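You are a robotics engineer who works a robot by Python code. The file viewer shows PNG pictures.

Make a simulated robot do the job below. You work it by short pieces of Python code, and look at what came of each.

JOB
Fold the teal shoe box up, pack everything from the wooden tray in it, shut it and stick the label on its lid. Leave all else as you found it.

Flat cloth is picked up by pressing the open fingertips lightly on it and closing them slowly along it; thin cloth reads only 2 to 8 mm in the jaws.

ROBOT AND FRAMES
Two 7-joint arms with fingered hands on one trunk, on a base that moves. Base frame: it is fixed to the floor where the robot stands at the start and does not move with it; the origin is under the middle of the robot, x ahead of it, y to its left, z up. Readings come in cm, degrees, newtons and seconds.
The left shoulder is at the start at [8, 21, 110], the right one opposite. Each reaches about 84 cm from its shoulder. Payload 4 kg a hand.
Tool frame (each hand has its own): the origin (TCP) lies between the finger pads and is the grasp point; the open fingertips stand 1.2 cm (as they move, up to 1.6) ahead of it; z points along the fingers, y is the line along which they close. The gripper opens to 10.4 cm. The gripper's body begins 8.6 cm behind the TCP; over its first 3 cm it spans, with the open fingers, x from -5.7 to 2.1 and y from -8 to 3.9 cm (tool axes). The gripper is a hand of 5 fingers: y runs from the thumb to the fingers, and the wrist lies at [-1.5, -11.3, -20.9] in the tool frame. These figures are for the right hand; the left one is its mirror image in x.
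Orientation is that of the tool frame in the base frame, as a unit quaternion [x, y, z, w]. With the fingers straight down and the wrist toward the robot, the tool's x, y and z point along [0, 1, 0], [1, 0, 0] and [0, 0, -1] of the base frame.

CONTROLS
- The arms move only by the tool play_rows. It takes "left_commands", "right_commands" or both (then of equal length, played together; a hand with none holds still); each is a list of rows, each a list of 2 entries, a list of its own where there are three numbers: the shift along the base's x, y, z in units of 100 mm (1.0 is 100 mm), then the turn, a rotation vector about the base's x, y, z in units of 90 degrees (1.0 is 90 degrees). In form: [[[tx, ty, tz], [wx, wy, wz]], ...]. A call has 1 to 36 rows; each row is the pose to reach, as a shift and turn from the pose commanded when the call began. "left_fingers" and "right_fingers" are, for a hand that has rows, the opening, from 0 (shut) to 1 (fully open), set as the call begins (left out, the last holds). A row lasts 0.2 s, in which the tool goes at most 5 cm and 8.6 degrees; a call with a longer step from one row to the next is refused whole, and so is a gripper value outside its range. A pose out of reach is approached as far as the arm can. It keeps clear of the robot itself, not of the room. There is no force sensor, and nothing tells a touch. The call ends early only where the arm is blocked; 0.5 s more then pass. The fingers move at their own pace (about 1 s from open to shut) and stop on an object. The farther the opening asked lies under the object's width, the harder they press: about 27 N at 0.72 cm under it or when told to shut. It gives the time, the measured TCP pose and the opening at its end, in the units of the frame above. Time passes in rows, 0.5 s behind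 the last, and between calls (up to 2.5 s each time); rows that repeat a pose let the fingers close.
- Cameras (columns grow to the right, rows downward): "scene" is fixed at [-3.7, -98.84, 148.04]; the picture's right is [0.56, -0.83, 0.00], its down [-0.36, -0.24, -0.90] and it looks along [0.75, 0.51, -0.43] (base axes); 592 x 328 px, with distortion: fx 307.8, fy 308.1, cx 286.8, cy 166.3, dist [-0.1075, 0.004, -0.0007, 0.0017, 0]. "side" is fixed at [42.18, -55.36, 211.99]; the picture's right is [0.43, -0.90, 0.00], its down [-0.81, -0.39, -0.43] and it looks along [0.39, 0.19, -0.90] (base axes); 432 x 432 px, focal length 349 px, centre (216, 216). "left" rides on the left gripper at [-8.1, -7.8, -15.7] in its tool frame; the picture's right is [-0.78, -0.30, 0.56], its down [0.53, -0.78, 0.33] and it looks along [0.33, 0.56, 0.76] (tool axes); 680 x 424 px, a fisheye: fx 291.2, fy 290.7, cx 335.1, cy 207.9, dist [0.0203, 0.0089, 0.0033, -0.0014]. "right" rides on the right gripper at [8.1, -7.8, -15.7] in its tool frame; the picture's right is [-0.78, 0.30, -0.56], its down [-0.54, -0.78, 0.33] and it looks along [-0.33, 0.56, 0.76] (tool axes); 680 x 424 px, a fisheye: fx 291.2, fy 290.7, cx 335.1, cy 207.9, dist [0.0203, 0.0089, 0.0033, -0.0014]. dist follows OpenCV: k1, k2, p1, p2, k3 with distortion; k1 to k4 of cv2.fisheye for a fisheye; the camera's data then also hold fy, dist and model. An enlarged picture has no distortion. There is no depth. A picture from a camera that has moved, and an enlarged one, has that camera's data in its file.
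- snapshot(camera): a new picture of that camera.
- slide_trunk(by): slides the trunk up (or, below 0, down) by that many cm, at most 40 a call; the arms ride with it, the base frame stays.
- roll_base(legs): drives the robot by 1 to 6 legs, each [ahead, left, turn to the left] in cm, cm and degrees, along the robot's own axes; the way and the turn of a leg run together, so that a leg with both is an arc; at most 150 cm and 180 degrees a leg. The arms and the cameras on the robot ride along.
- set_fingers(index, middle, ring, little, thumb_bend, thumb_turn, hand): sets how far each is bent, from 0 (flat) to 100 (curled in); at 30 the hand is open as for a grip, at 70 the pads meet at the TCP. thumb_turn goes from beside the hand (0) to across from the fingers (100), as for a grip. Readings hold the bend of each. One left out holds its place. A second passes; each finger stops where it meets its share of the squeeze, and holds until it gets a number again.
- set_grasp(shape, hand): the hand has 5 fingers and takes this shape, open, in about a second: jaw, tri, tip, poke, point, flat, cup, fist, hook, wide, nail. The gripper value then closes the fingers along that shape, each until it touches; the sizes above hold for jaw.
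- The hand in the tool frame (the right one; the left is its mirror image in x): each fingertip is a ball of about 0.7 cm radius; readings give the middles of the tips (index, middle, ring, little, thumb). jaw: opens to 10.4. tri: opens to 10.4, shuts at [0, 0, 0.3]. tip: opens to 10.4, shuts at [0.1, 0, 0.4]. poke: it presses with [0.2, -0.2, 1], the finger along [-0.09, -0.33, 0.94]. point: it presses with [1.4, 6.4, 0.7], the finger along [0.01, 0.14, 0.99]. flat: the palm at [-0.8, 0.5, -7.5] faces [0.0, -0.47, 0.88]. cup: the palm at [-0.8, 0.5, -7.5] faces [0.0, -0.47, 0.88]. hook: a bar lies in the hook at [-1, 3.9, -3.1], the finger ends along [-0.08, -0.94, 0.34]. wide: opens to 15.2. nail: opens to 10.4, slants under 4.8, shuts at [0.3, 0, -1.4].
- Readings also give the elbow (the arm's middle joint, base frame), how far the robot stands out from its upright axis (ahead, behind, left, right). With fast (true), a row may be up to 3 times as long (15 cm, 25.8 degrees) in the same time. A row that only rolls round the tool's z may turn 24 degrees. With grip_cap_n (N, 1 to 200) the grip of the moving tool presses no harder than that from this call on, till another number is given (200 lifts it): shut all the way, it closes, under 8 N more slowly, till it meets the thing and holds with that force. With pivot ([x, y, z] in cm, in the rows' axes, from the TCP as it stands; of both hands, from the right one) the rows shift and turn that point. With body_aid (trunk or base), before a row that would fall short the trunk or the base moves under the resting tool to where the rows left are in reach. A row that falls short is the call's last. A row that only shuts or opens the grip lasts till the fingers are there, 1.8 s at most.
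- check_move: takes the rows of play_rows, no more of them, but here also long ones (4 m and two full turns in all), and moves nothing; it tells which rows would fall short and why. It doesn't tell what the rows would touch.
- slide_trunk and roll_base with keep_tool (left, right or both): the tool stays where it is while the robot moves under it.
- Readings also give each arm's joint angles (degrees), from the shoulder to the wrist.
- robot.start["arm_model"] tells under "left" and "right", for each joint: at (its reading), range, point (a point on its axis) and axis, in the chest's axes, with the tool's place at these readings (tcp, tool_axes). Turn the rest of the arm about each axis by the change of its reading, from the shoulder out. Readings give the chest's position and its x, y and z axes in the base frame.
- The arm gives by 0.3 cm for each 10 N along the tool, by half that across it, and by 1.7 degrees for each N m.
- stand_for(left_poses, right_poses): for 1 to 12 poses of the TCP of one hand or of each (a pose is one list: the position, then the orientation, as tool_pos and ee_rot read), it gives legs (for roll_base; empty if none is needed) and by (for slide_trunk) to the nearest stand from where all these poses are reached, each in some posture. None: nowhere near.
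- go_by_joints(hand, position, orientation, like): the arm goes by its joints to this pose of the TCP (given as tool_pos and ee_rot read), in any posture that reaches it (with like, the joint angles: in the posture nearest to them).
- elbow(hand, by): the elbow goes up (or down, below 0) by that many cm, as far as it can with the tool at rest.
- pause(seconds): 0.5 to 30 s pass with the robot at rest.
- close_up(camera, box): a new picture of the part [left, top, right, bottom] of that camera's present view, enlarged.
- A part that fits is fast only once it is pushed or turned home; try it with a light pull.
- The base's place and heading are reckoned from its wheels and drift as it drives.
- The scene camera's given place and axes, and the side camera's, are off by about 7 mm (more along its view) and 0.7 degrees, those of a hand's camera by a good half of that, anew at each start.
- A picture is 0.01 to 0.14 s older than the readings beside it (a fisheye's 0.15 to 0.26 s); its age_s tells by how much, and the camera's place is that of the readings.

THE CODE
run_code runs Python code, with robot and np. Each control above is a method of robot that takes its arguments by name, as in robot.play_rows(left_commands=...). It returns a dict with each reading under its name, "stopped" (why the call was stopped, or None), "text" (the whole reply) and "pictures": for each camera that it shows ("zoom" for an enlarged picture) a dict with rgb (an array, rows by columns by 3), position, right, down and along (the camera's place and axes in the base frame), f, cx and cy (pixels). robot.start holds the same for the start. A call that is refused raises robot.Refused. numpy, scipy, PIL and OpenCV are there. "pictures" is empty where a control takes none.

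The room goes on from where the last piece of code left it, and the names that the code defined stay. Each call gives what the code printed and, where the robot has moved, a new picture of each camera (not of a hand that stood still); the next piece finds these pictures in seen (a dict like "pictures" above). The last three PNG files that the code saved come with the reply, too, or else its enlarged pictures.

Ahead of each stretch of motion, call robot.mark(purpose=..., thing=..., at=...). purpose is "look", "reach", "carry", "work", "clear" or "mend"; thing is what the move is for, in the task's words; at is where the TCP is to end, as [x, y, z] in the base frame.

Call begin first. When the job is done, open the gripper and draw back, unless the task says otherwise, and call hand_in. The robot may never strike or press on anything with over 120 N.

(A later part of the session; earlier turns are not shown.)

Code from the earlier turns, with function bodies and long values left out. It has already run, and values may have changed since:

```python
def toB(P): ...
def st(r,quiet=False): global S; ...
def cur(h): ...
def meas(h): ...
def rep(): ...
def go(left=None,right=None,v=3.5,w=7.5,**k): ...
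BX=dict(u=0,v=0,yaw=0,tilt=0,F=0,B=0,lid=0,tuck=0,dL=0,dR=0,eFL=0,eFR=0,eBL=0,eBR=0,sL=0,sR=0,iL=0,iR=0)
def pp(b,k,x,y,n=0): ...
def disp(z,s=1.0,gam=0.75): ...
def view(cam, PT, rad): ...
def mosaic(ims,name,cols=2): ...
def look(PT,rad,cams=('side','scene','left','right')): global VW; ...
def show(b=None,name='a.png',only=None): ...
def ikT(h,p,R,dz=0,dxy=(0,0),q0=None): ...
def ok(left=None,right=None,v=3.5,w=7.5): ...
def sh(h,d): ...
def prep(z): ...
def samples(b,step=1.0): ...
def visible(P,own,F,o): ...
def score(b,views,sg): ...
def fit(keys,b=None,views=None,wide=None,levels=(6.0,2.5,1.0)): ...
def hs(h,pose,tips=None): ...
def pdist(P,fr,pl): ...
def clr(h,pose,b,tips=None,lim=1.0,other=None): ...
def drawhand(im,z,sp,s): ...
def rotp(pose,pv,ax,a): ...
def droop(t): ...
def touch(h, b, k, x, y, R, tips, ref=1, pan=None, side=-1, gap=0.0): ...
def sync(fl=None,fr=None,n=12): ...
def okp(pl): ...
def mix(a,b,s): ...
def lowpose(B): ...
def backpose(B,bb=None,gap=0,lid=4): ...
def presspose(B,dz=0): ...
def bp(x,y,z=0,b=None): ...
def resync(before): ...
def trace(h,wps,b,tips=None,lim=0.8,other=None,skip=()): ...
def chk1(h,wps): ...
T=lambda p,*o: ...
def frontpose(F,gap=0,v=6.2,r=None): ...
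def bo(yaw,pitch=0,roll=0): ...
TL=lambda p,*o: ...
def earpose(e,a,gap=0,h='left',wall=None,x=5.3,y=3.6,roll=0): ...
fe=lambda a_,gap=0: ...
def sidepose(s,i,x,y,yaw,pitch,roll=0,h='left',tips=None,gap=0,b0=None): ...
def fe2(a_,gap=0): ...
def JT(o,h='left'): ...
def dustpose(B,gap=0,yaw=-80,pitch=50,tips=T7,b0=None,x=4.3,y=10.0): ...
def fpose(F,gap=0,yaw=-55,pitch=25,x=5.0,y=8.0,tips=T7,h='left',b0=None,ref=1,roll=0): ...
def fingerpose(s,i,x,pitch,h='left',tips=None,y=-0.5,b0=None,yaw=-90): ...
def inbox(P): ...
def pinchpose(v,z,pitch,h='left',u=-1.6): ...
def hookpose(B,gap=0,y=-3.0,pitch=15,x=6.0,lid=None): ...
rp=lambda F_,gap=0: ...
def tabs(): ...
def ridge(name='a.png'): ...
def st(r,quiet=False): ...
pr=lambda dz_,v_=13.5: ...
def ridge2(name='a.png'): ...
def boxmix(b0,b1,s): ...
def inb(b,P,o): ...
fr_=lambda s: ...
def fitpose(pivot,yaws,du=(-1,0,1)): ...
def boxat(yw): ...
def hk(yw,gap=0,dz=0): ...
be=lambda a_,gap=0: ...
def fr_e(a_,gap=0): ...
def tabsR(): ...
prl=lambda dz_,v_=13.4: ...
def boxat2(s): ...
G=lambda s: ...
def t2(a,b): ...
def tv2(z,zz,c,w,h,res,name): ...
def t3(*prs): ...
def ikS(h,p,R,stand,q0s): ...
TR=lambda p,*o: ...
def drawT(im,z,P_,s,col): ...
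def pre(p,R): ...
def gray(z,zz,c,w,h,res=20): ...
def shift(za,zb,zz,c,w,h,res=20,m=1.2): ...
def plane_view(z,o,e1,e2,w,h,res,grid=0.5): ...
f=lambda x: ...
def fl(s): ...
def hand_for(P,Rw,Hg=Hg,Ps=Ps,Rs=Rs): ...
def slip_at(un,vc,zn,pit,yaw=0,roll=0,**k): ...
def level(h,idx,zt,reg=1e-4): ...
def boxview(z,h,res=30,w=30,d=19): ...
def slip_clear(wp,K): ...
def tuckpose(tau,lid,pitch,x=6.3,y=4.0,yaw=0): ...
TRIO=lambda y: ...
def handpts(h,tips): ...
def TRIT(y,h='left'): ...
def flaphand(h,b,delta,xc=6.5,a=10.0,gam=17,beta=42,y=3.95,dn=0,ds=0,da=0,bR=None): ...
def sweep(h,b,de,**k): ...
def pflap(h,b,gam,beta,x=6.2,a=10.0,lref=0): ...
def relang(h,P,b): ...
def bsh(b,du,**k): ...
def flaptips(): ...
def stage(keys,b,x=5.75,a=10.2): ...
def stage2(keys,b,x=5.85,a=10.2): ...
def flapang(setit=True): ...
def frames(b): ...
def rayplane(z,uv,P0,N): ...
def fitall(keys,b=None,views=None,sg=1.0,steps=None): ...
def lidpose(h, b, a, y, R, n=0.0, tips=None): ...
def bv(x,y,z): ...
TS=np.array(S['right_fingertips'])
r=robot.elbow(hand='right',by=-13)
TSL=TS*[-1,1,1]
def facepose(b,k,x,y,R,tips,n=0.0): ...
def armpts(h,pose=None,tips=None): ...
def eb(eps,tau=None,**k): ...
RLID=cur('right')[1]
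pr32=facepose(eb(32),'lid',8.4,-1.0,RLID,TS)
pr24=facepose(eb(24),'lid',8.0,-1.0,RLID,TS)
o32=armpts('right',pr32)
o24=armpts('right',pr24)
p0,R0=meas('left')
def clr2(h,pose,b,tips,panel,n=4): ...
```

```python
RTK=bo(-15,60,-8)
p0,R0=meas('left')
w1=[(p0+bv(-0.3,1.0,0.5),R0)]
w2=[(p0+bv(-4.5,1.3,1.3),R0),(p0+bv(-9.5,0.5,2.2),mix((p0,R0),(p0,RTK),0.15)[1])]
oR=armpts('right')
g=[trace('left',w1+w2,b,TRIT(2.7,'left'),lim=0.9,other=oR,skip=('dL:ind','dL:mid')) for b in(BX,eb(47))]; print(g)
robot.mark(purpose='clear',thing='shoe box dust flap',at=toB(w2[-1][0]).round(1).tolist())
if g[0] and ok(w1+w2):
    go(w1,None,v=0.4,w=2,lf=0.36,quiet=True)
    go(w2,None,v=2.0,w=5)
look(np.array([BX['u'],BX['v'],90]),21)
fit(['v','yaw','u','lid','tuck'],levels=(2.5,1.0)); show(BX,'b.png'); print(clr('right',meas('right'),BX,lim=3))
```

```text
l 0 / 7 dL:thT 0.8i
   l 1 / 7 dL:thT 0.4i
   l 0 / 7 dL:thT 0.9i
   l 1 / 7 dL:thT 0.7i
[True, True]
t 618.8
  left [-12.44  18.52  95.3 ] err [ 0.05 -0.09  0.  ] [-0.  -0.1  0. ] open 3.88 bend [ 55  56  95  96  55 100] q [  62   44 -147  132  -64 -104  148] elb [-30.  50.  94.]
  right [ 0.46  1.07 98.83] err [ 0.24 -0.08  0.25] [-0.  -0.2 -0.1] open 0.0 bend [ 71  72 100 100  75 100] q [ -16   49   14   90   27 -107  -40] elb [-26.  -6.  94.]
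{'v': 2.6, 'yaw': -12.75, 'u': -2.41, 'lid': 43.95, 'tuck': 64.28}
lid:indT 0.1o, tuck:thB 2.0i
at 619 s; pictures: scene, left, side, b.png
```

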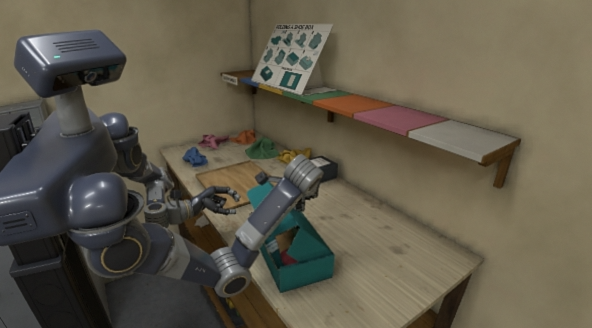

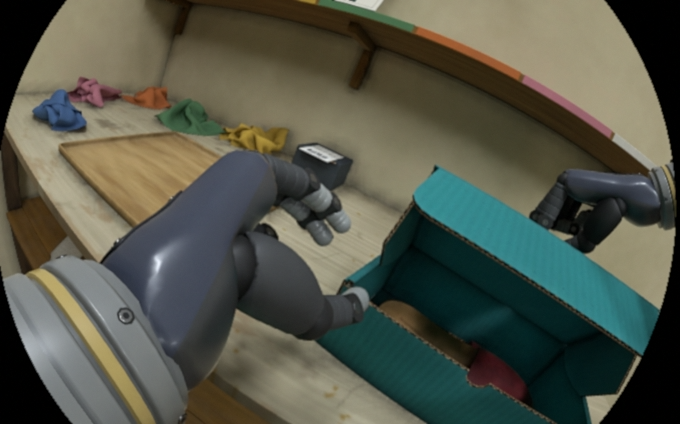

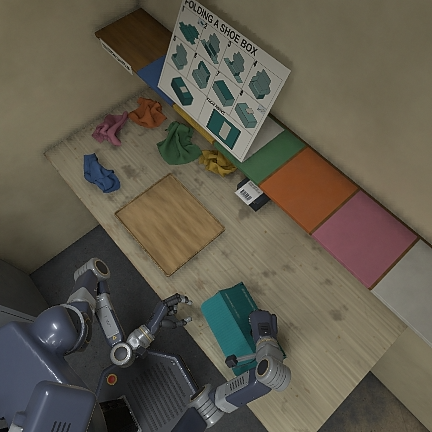

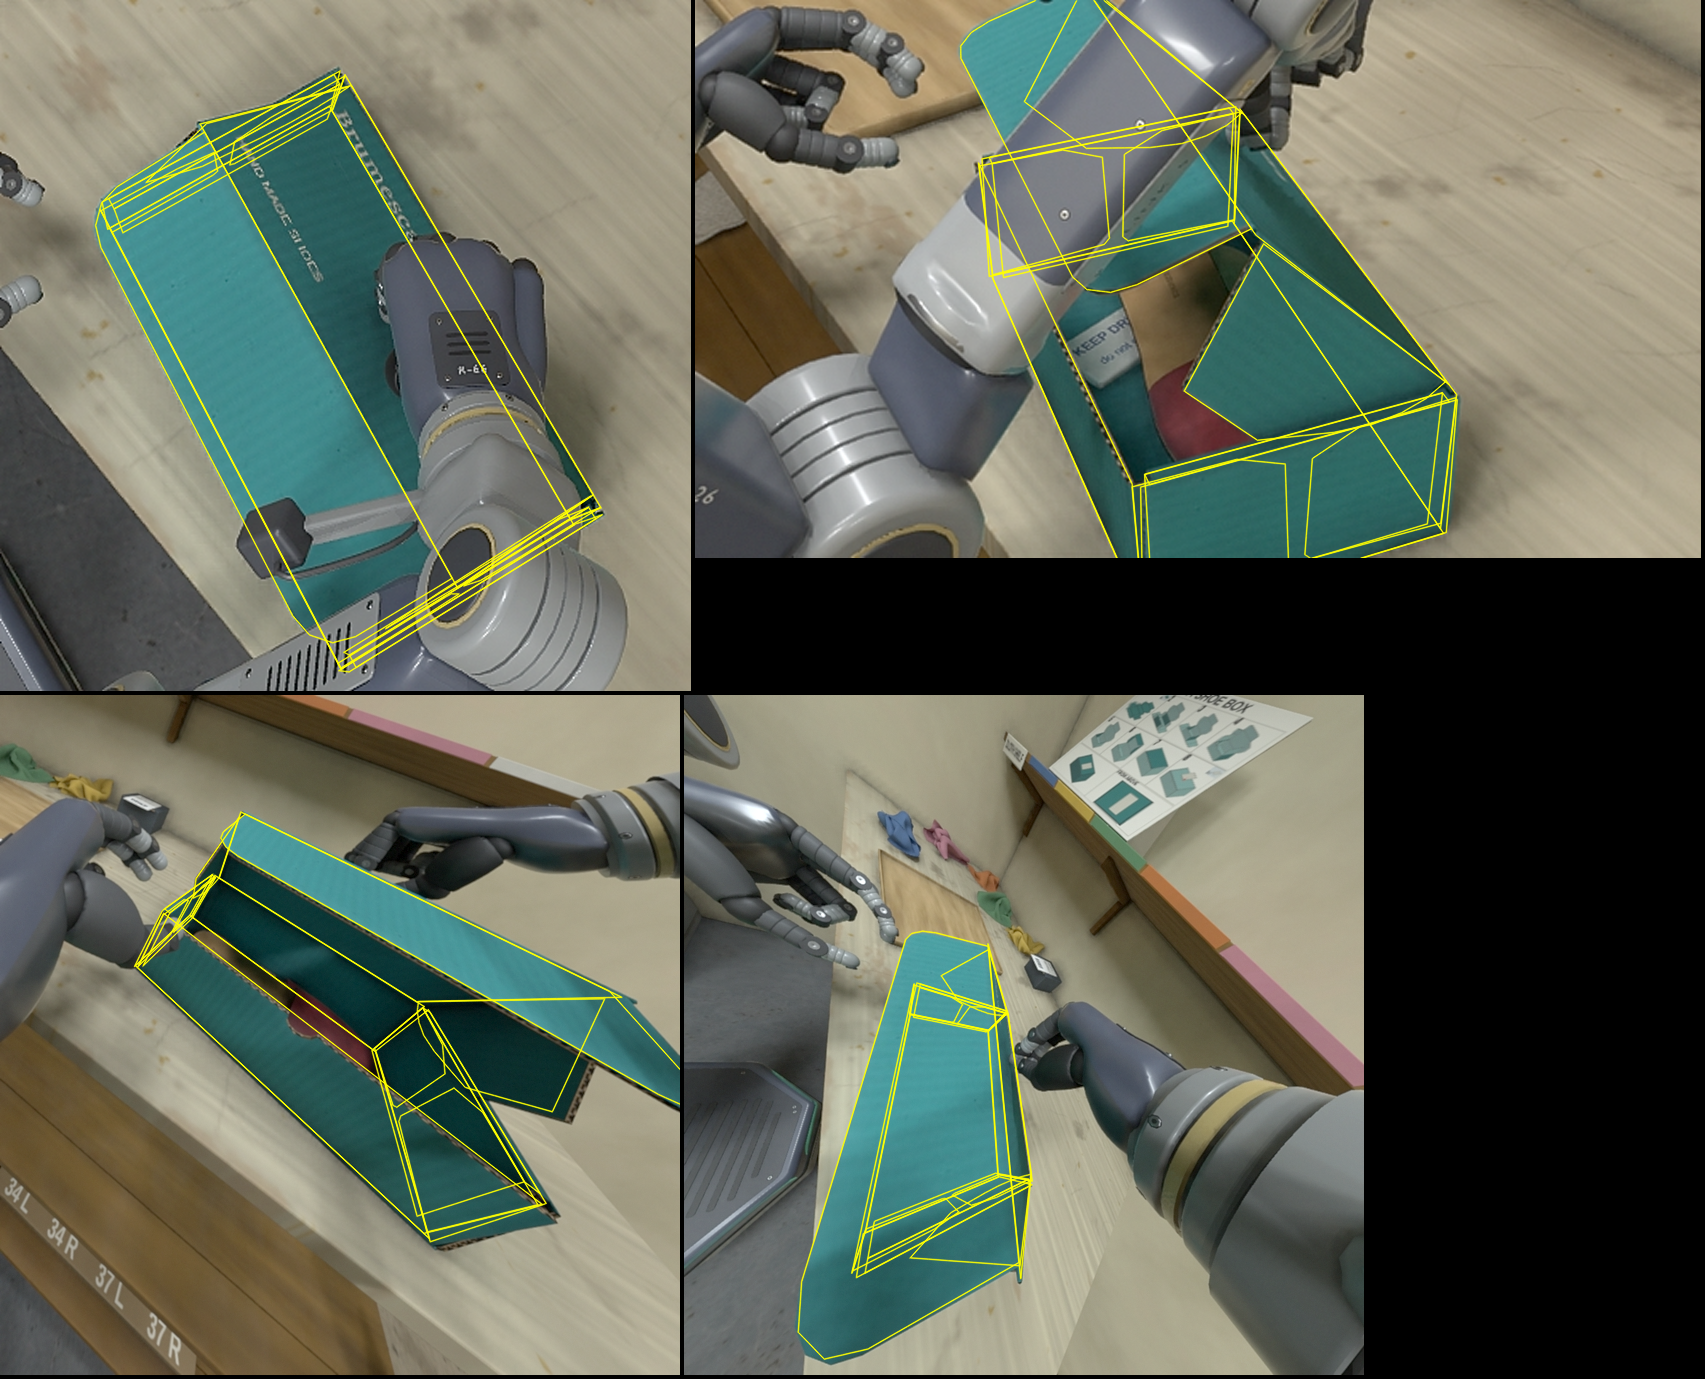

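```python
RTK=bo(-13,60,-8)
pr32=facepose(eb(32),'lid',7.9,-0.5,RLID,TS,n=-0.2); print(inbox(cur('right')[0]),inbox(pr32[0]))
pa=facepose(eb(32),'tuck',6.0,0.3,RTK,TSL,n=1.6); p0,R0=cur('left')
wl=[(bp(-15.5,7.5,14.8),mix((p0,R0),pa,0.5)[1]),(bp(-14.0,2.0,16.2),mix((p0,R0),pa,0.9)[1]),pa]
o32=armpts('right',pr32)
g=[trace('left',wl,lambda s:eb(48-16*min(1,s*k)),TRIT(y,'left'),lim=1.2,other=o32) for y,k in((0.85,1),(0.85,0.9),(1.8,1.2))]; print(g)
robot.mark(purpose='work',thing='shoe box lid and tuck flap',at=toB(pr32[0]).round(1).tolist())
if g[0] and ok(wl,[pr32]):
    go(wl,[pr32],v=1.8,w=5,lf=0.0)
BX['lid']=180-BX['B']-32
look(np.array([BX['u'],BX['v'],90]),21)
fit(['v','yaw','u','lid','tuck'],wide={'lid':(54,66)},levels=(2.5,1.0)); show(BX,'b.png'); print(clr('right',meas('right'),BX,lim=3)); print(clr('left',meas('left'),BX,lim=3))
```

```text
[ 2.89 -0.83 16.56] [ 2.14 -0.57 13.97]
   l 12 / 14 tuck:thT 0.9o
   l 13 / 14 tuck:thT 0.9o
   l 12 / 14 tuck:thT 1.2o
   l 13 / 14 tuck:thT 0.8o
[True, True, True]
t 622.2
  left [-13.82   5.38  97.96] err [-0.18 -0.18  0.02] [-0.3 -0.4 -0.1] open 0.01 bend [ 71  72 100 100  72 100] q [  37   48 -129  127  -62  -88   97] elb [-22.  44.  96.]
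  right [-0.28  1.66 96.43] err [0.18 0.08 0.44] [ 0.1 -0.3 -0.2] open 0.0 bend [ 71  72 100 100  75 100] q [ -17   45   15   92   28 -104  -41] elb [-28.  -6.  93.]
{'v': 2.63, 'yaw': -12.88, 'u': -2.5, 'lid': 58.62, 'tuck': 61.9}
lid:indT 0.1o
tuck:thT 1.0o
at 622 s; pictures: scene, right, left, side, b.png
```

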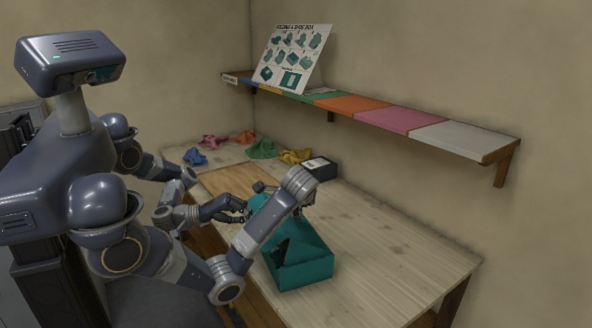

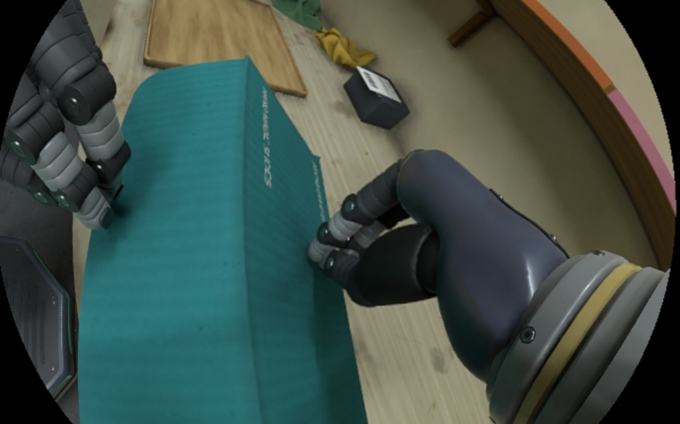

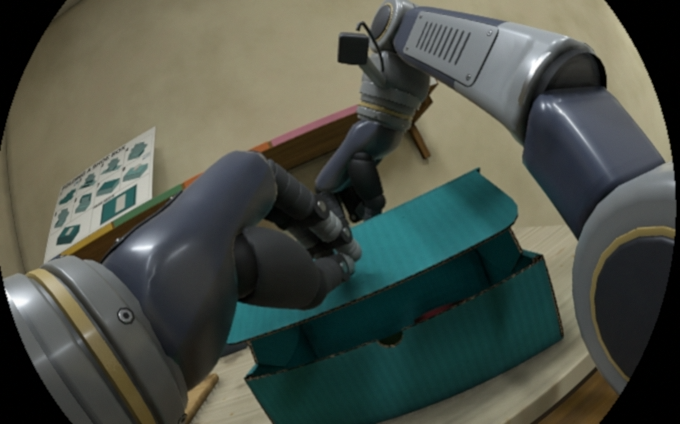

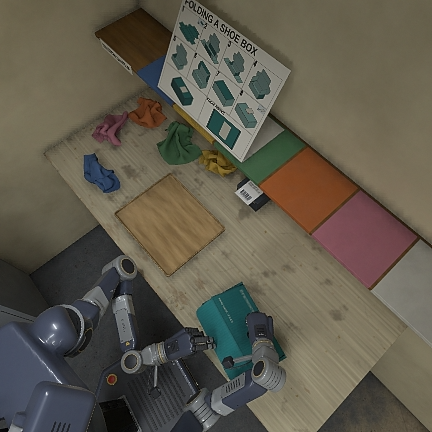

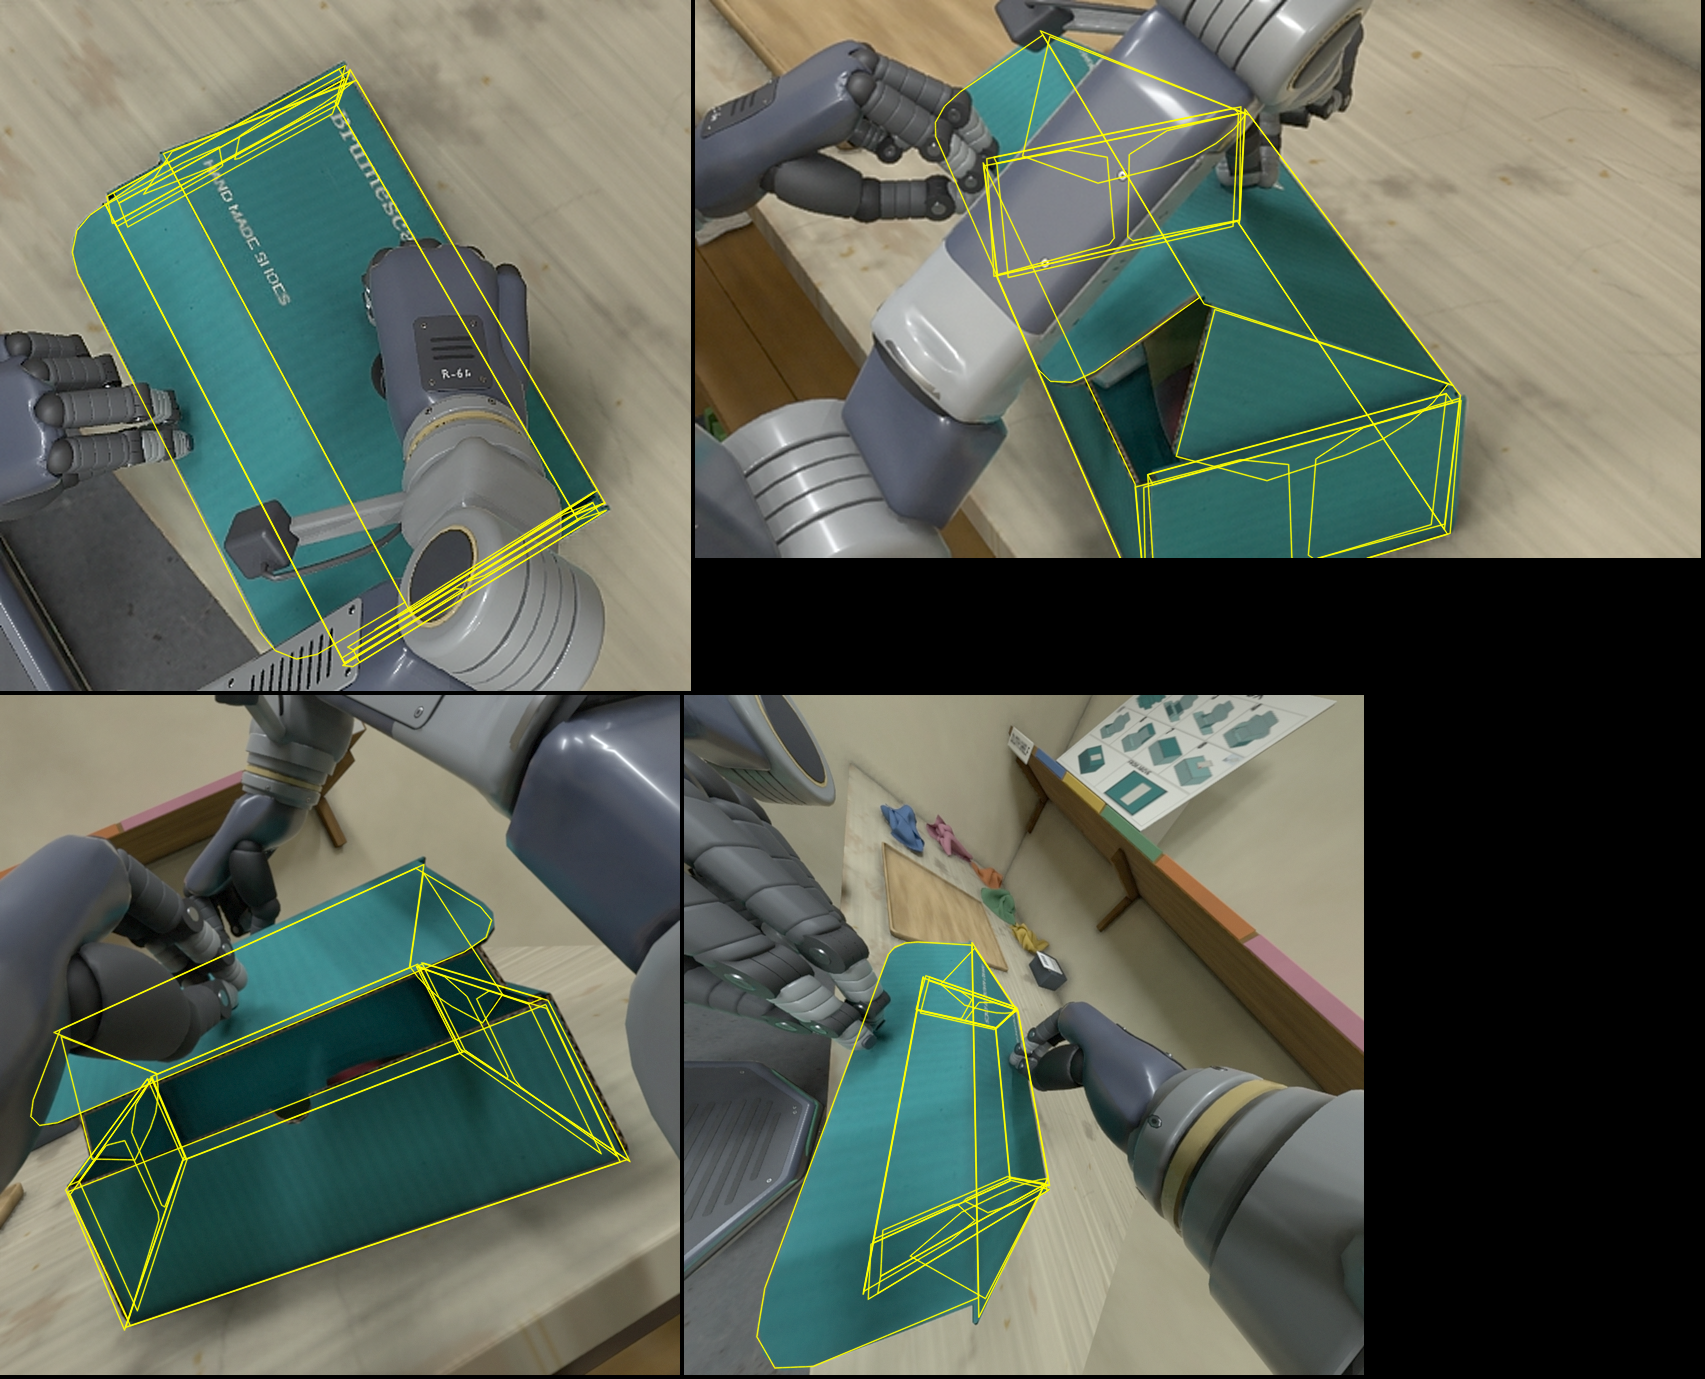

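```python
TSL=np.array(S['left_fingertips']); print(TSL.round(2))
wl=[facepose(eb(33.4,t),'tuck',x,0.0,RTK,TSL,n=n) for t,x,n in((62,6.3,0.1),(75,6.2,-0.1),(88,6.1,-0.2),(98,6.0,-0.25),(107,5.9,-0.3))]
print([inbox(p[0]).round(1).tolist() for p in wl])
g=trace('left',wl,eb(33.4,107),TSL,lim=0.8,other=armpts('right'),skip=('tuck',)); print(g)
robot.mark(purpose='work',thing='shoe box tuck flap',at=toB(wl[-1][0]).round(1).tolist())
if g and ok(wl): go(wl,None,v=0.6,w=3)
BX['tuck']=100
look(np.array([BX['u'],BX['v'],90]),21)
fit(['v','yaw','u','lid','tuck'],wide={'tuck':(80,110)},levels=(2.5,1.0)); show(BX,'b.png'); show(None,'a.png'); print(clr('right',meas('right'),BX,lim=3)); print(clr('left',meas('left'),BX,lim=3)); print('tip',inbox(pp(BX,'tuck',7.9,0)))
```

```text
[[-0.78  0.31  0.38]
 [ 0.93  0.14  0.34]
 [ 2.51 -0.6  -6.57]
 [ 3.69 -0.6  -6.98]
 [ 0.   -0.25  0.26]]
[[-11.1, 0.0, 15.2], [-10.3, 0.0, 13.8], [-9.3, 0.0, 12.8], [-8.4, 0.0, 12.2], [-7.5, 0.0, 11.8]]
True
t 625.1
  left [-9.95  4.25 94.06] err [-0.16 -0.09  0.24] [-0.3 -0.3 -0. ] open 0.01 bend [ 71  72 100 100  72 100] q [  37   49 -127  116  -62  -82  106] elb [-22.  44.  96.]
  right [-0.24  1.65 96.11] err [0.21 0.07 0.12] [-0.  -0.2 -0.2] open 0.0 bend [ 71  72 100 100  75 100] q [ -17   45   15   92   28 -104  -41] elb [-28.  -6.  92.]
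{'v': 2.62, 'yaw': -12.27, 'u': -2.43, 'lid': 60.12, 'tuck': 106.5}
lid:indT 0.1o
F:thD 2.0o, lid:midP 1.9i, tuck:midT 0.1o
tip [-7.06  0.    9.16]
at 625 s; pictures: scene, left, side, b.png, a.png
```

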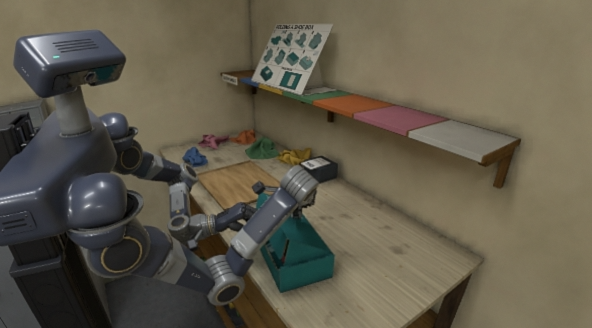

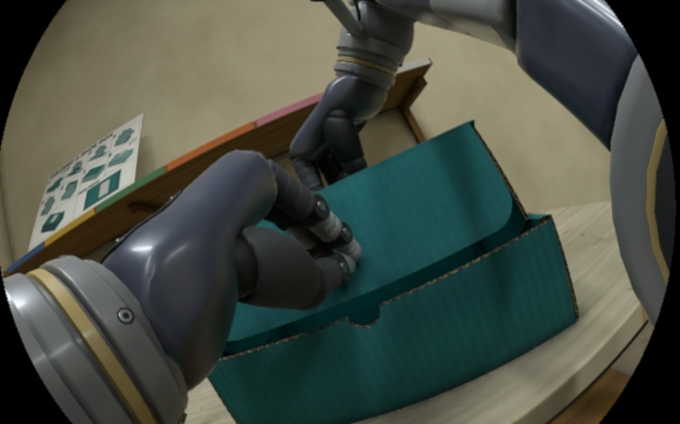

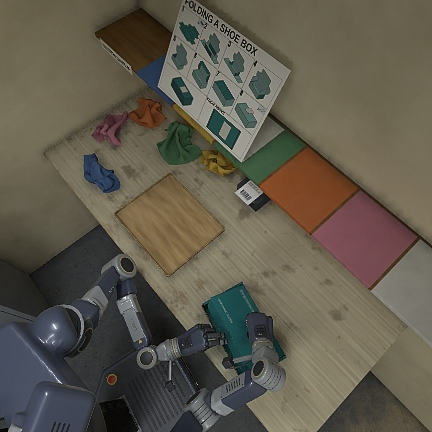

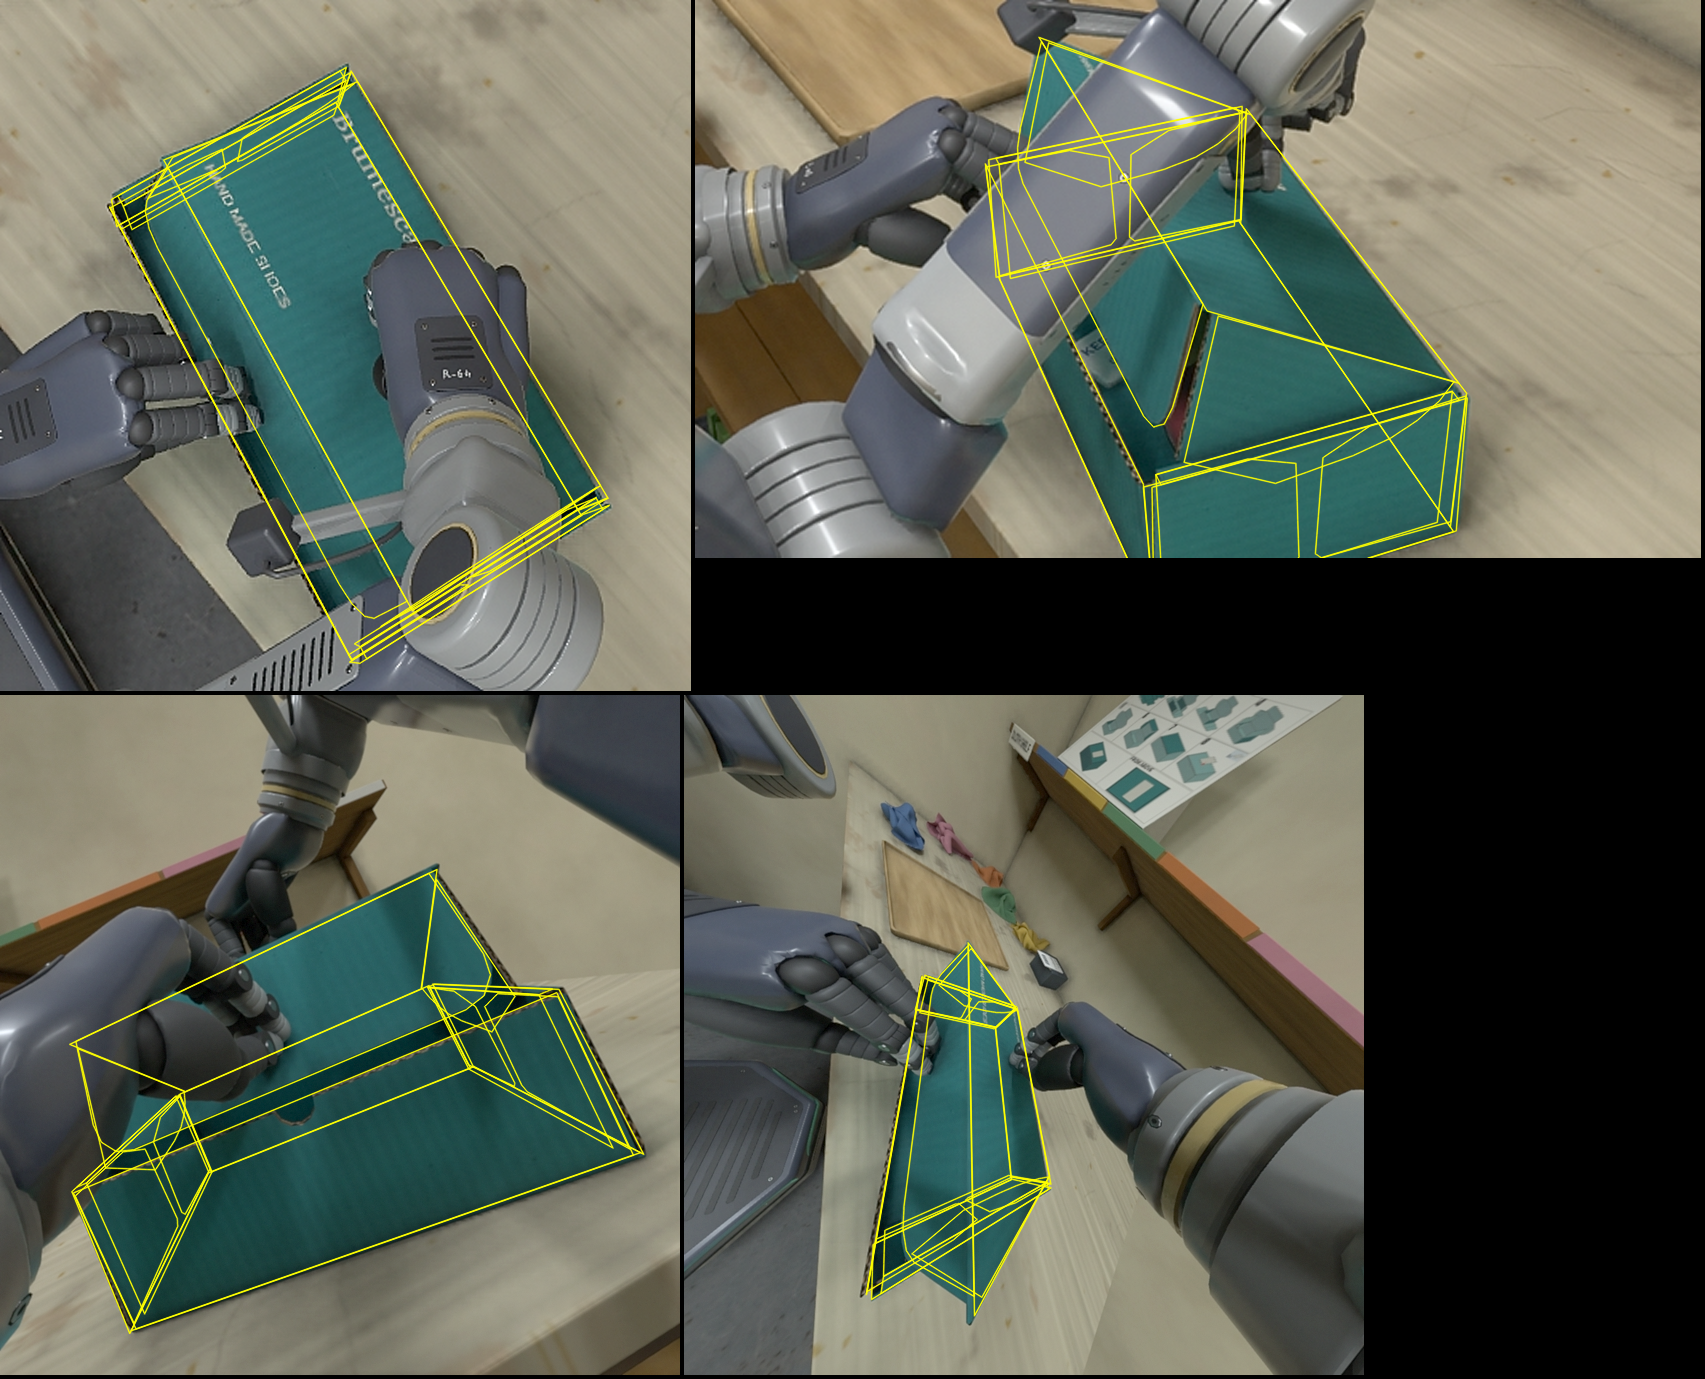

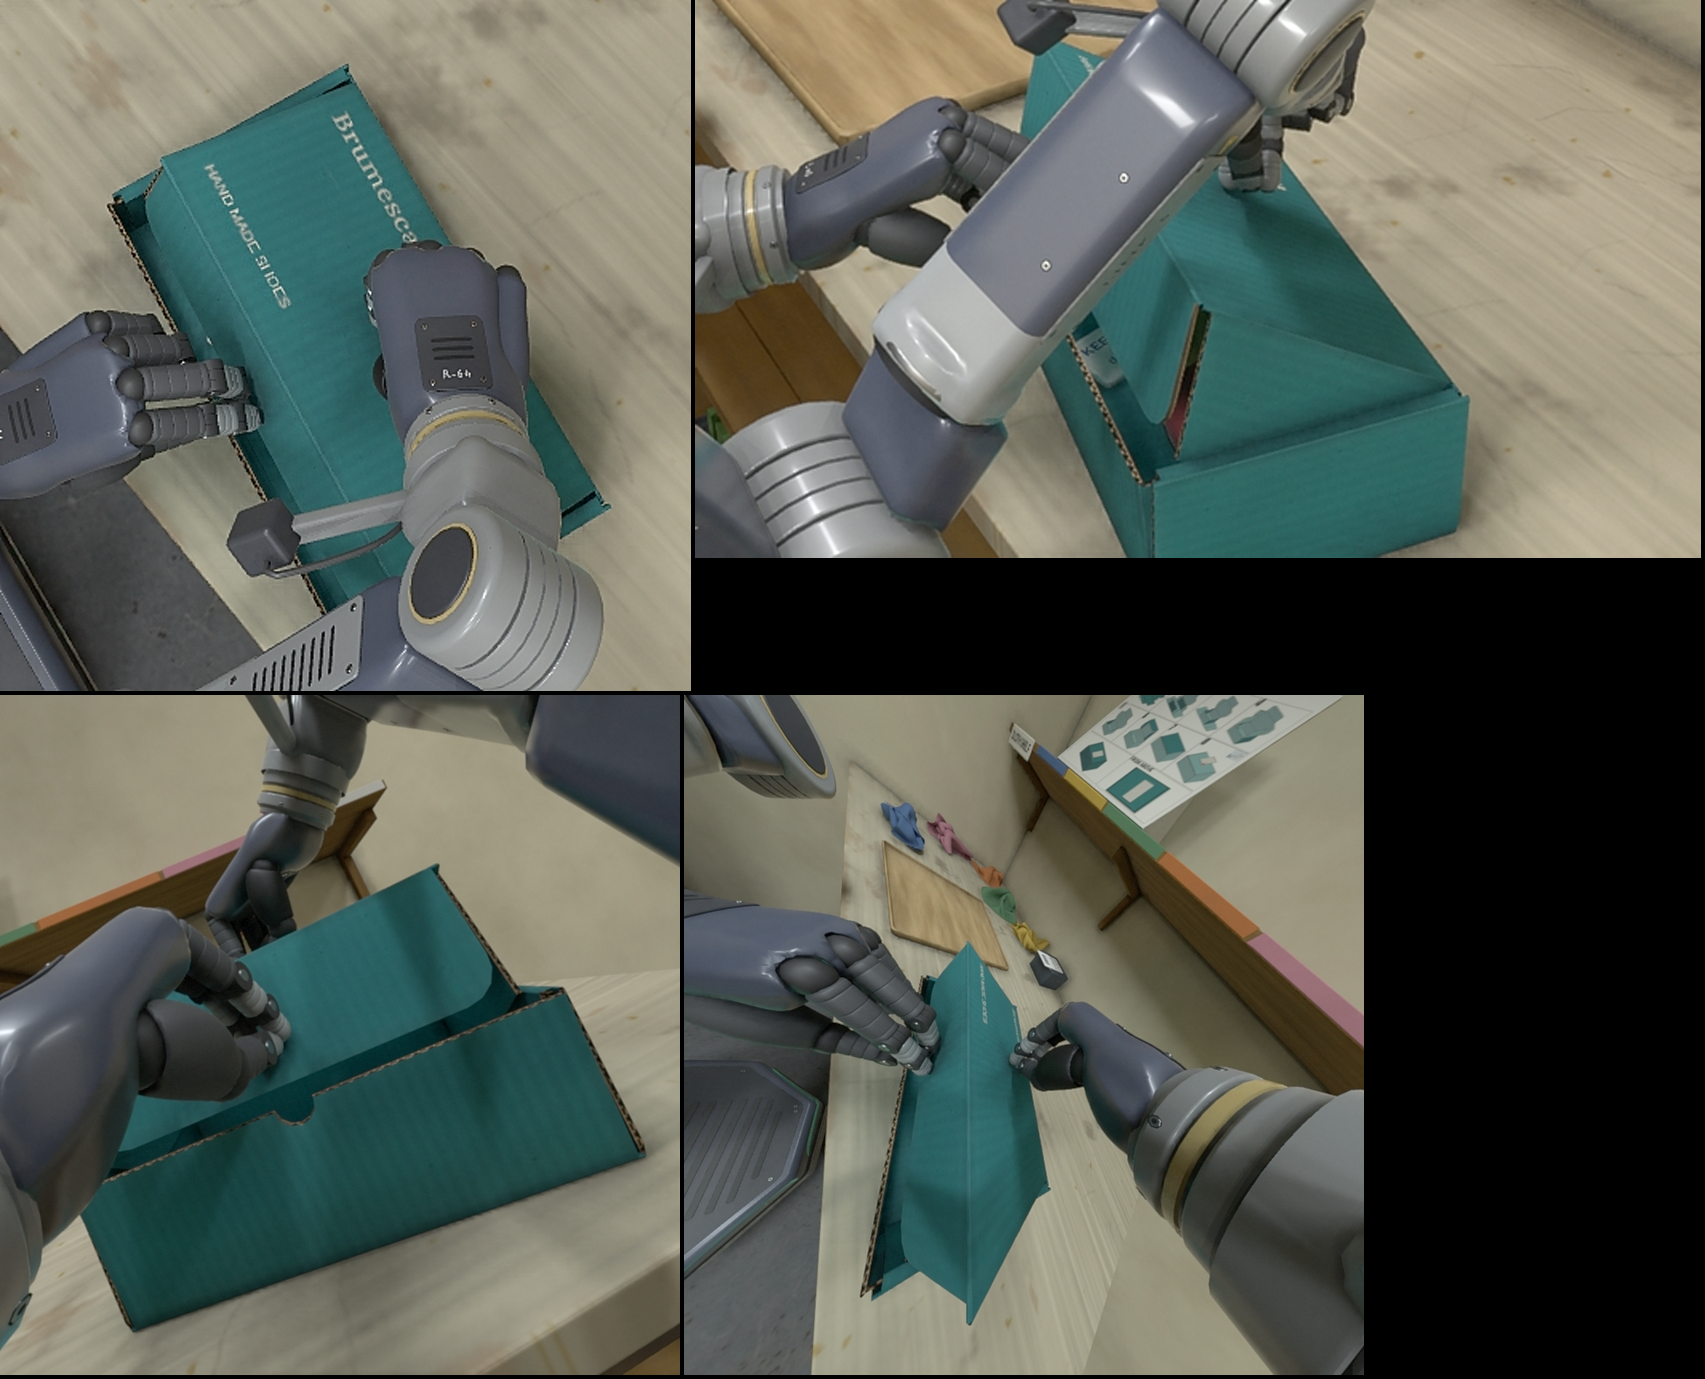

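```python
wr=[facepose(eb(e),'lid',a,-0.5,RLID,TS,n=-0.3) for e,a in((28,7.8),(23.5,7.7))]
wl=[facepose(eb(e,t),'tuck',x,0.0,RTK,TSL,n=-0.15) for e,t,x in((28,105.5,5.5),(23.5,104,4.6))]
print([inbox(p[0]).round(1).tolist() for p in wr+wl], inbox(cur('right')[0]), inbox(cur('left')[0]))
g=trace('left',wl,eb(23.5,104),TSL,lim=0.8,other=armpts('right',wr[-1]),skip=('tuck','lid')); print(g)
robot.mark(purpose='work',thing='shoe box lid and tuck flap',at=toB(wr[-1][0]).round(1).tolist())
if g and ok(wl,wr): go(wl,wr,v=0.4,w=3)
BX.update(lid=180-BX['B']-23.5,tuck=104)
look(np.array([BX['u'],BX['v'],90]),21)
fit(['v','yaw','u','lid','tuck'],levels=(2.5,1.0)); show(None,'a.png'); print(clr('right',meas('right'),BX,lim=3)); print(clr('left',meas('left'),BX,lim=3)); print('tip',inbox(pp(BX,'tuck',7.9,0)))
```

```text
[[1.8, -0.6, 13.4], [1.5, -0.6, 12.7], [-7.9, 0.0, 10.8], [-8.0, 0.0, 10.5]] [ 2.15 -0.6  13.97] [-7.56  0.12 11.8 ]
   l 0 / 1 F:thD 0.6o
True
t 626.6
  left [-10.4    4.21  92.64] err [-0.13 -0.15  0.11] [-0.2 -0.3  0.2] open 0.01 bend [ 71  72 100 100  72 100] q [  38   48 -130  115  -63  -82  108] elb [-22.  45.  96.]
  right [-1.    1.76 95.06] err [0.04 0.02 0.29] [-0.  -0.4 -0.3] open 0.0 bend [ 71  72 100 100  75 100] q [ -18   42   15   94   28 -103  -41] elb [-29.  -6.  91.]
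{'v': 2.62, 'yaw': -12.84, 'u': -2.4, 'lid': 70.88, 'tuck': 102.25}
lid:indT 0.4o
F:thT 0.8i, lid:midP 0.9i, tuck:midT 0.0o
tip [-7.48  0.    6.38]
at 627 s; pictures: scene, right, left, side, a.png
```

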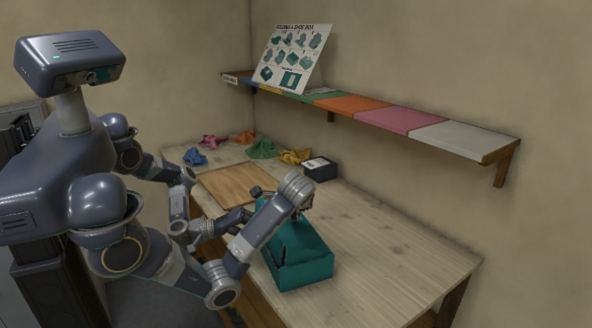

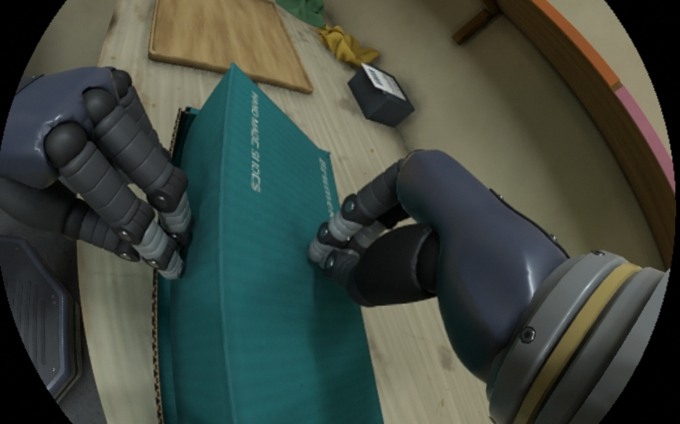

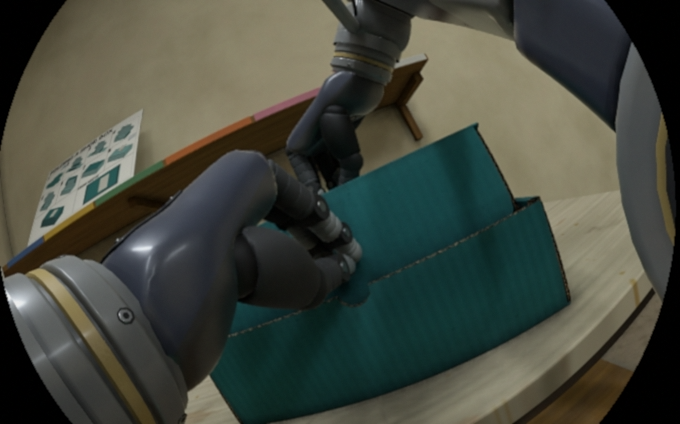

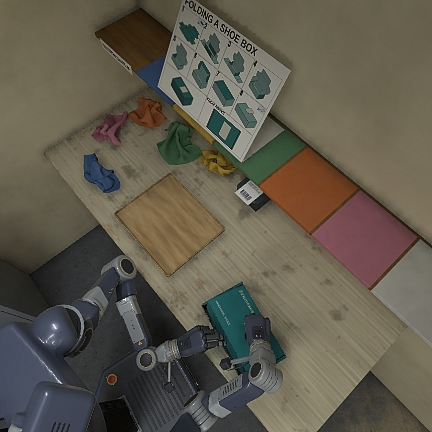

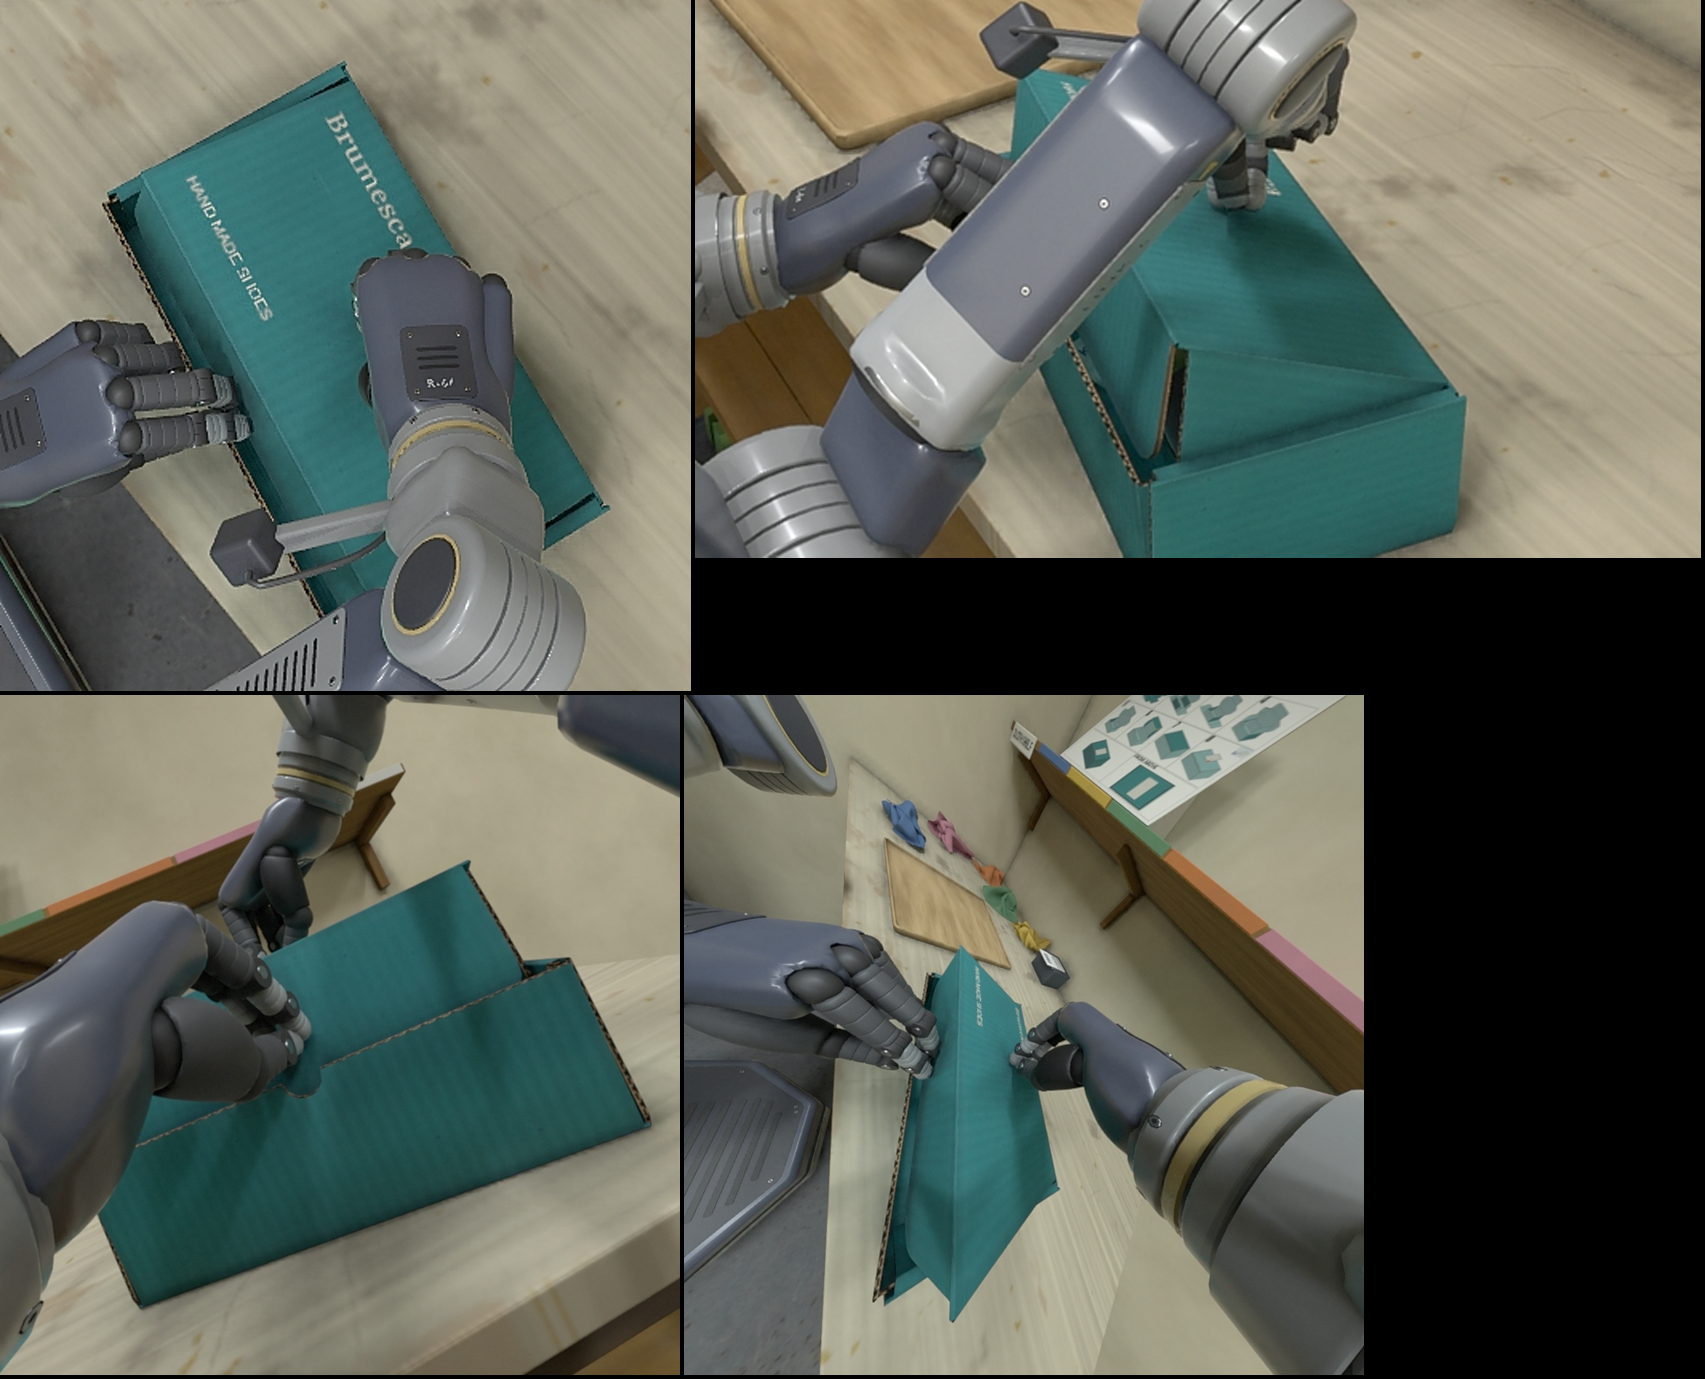

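```python
PL=np.array([37,39.5,88.5])
LV={c:view(c,PL,9) for c in('side','scene','right')}
mosaic([disp(LV['side'],1.6),disp(LV['scene'],1.7),disp(LV['right'],1.0)],'a.png')
g1=robot.close_up(camera='side',box=[195,65,285,155])['pictures']['zoom']
g2=robot.close_up(camera='side',box=[200,100,260,160])['pictures']['zoom']
mosaic([disp(g1,2.0),disp(g2,2.0)],'b.png')
```

```text
at 627 s; pictures: a.png, b.png
```

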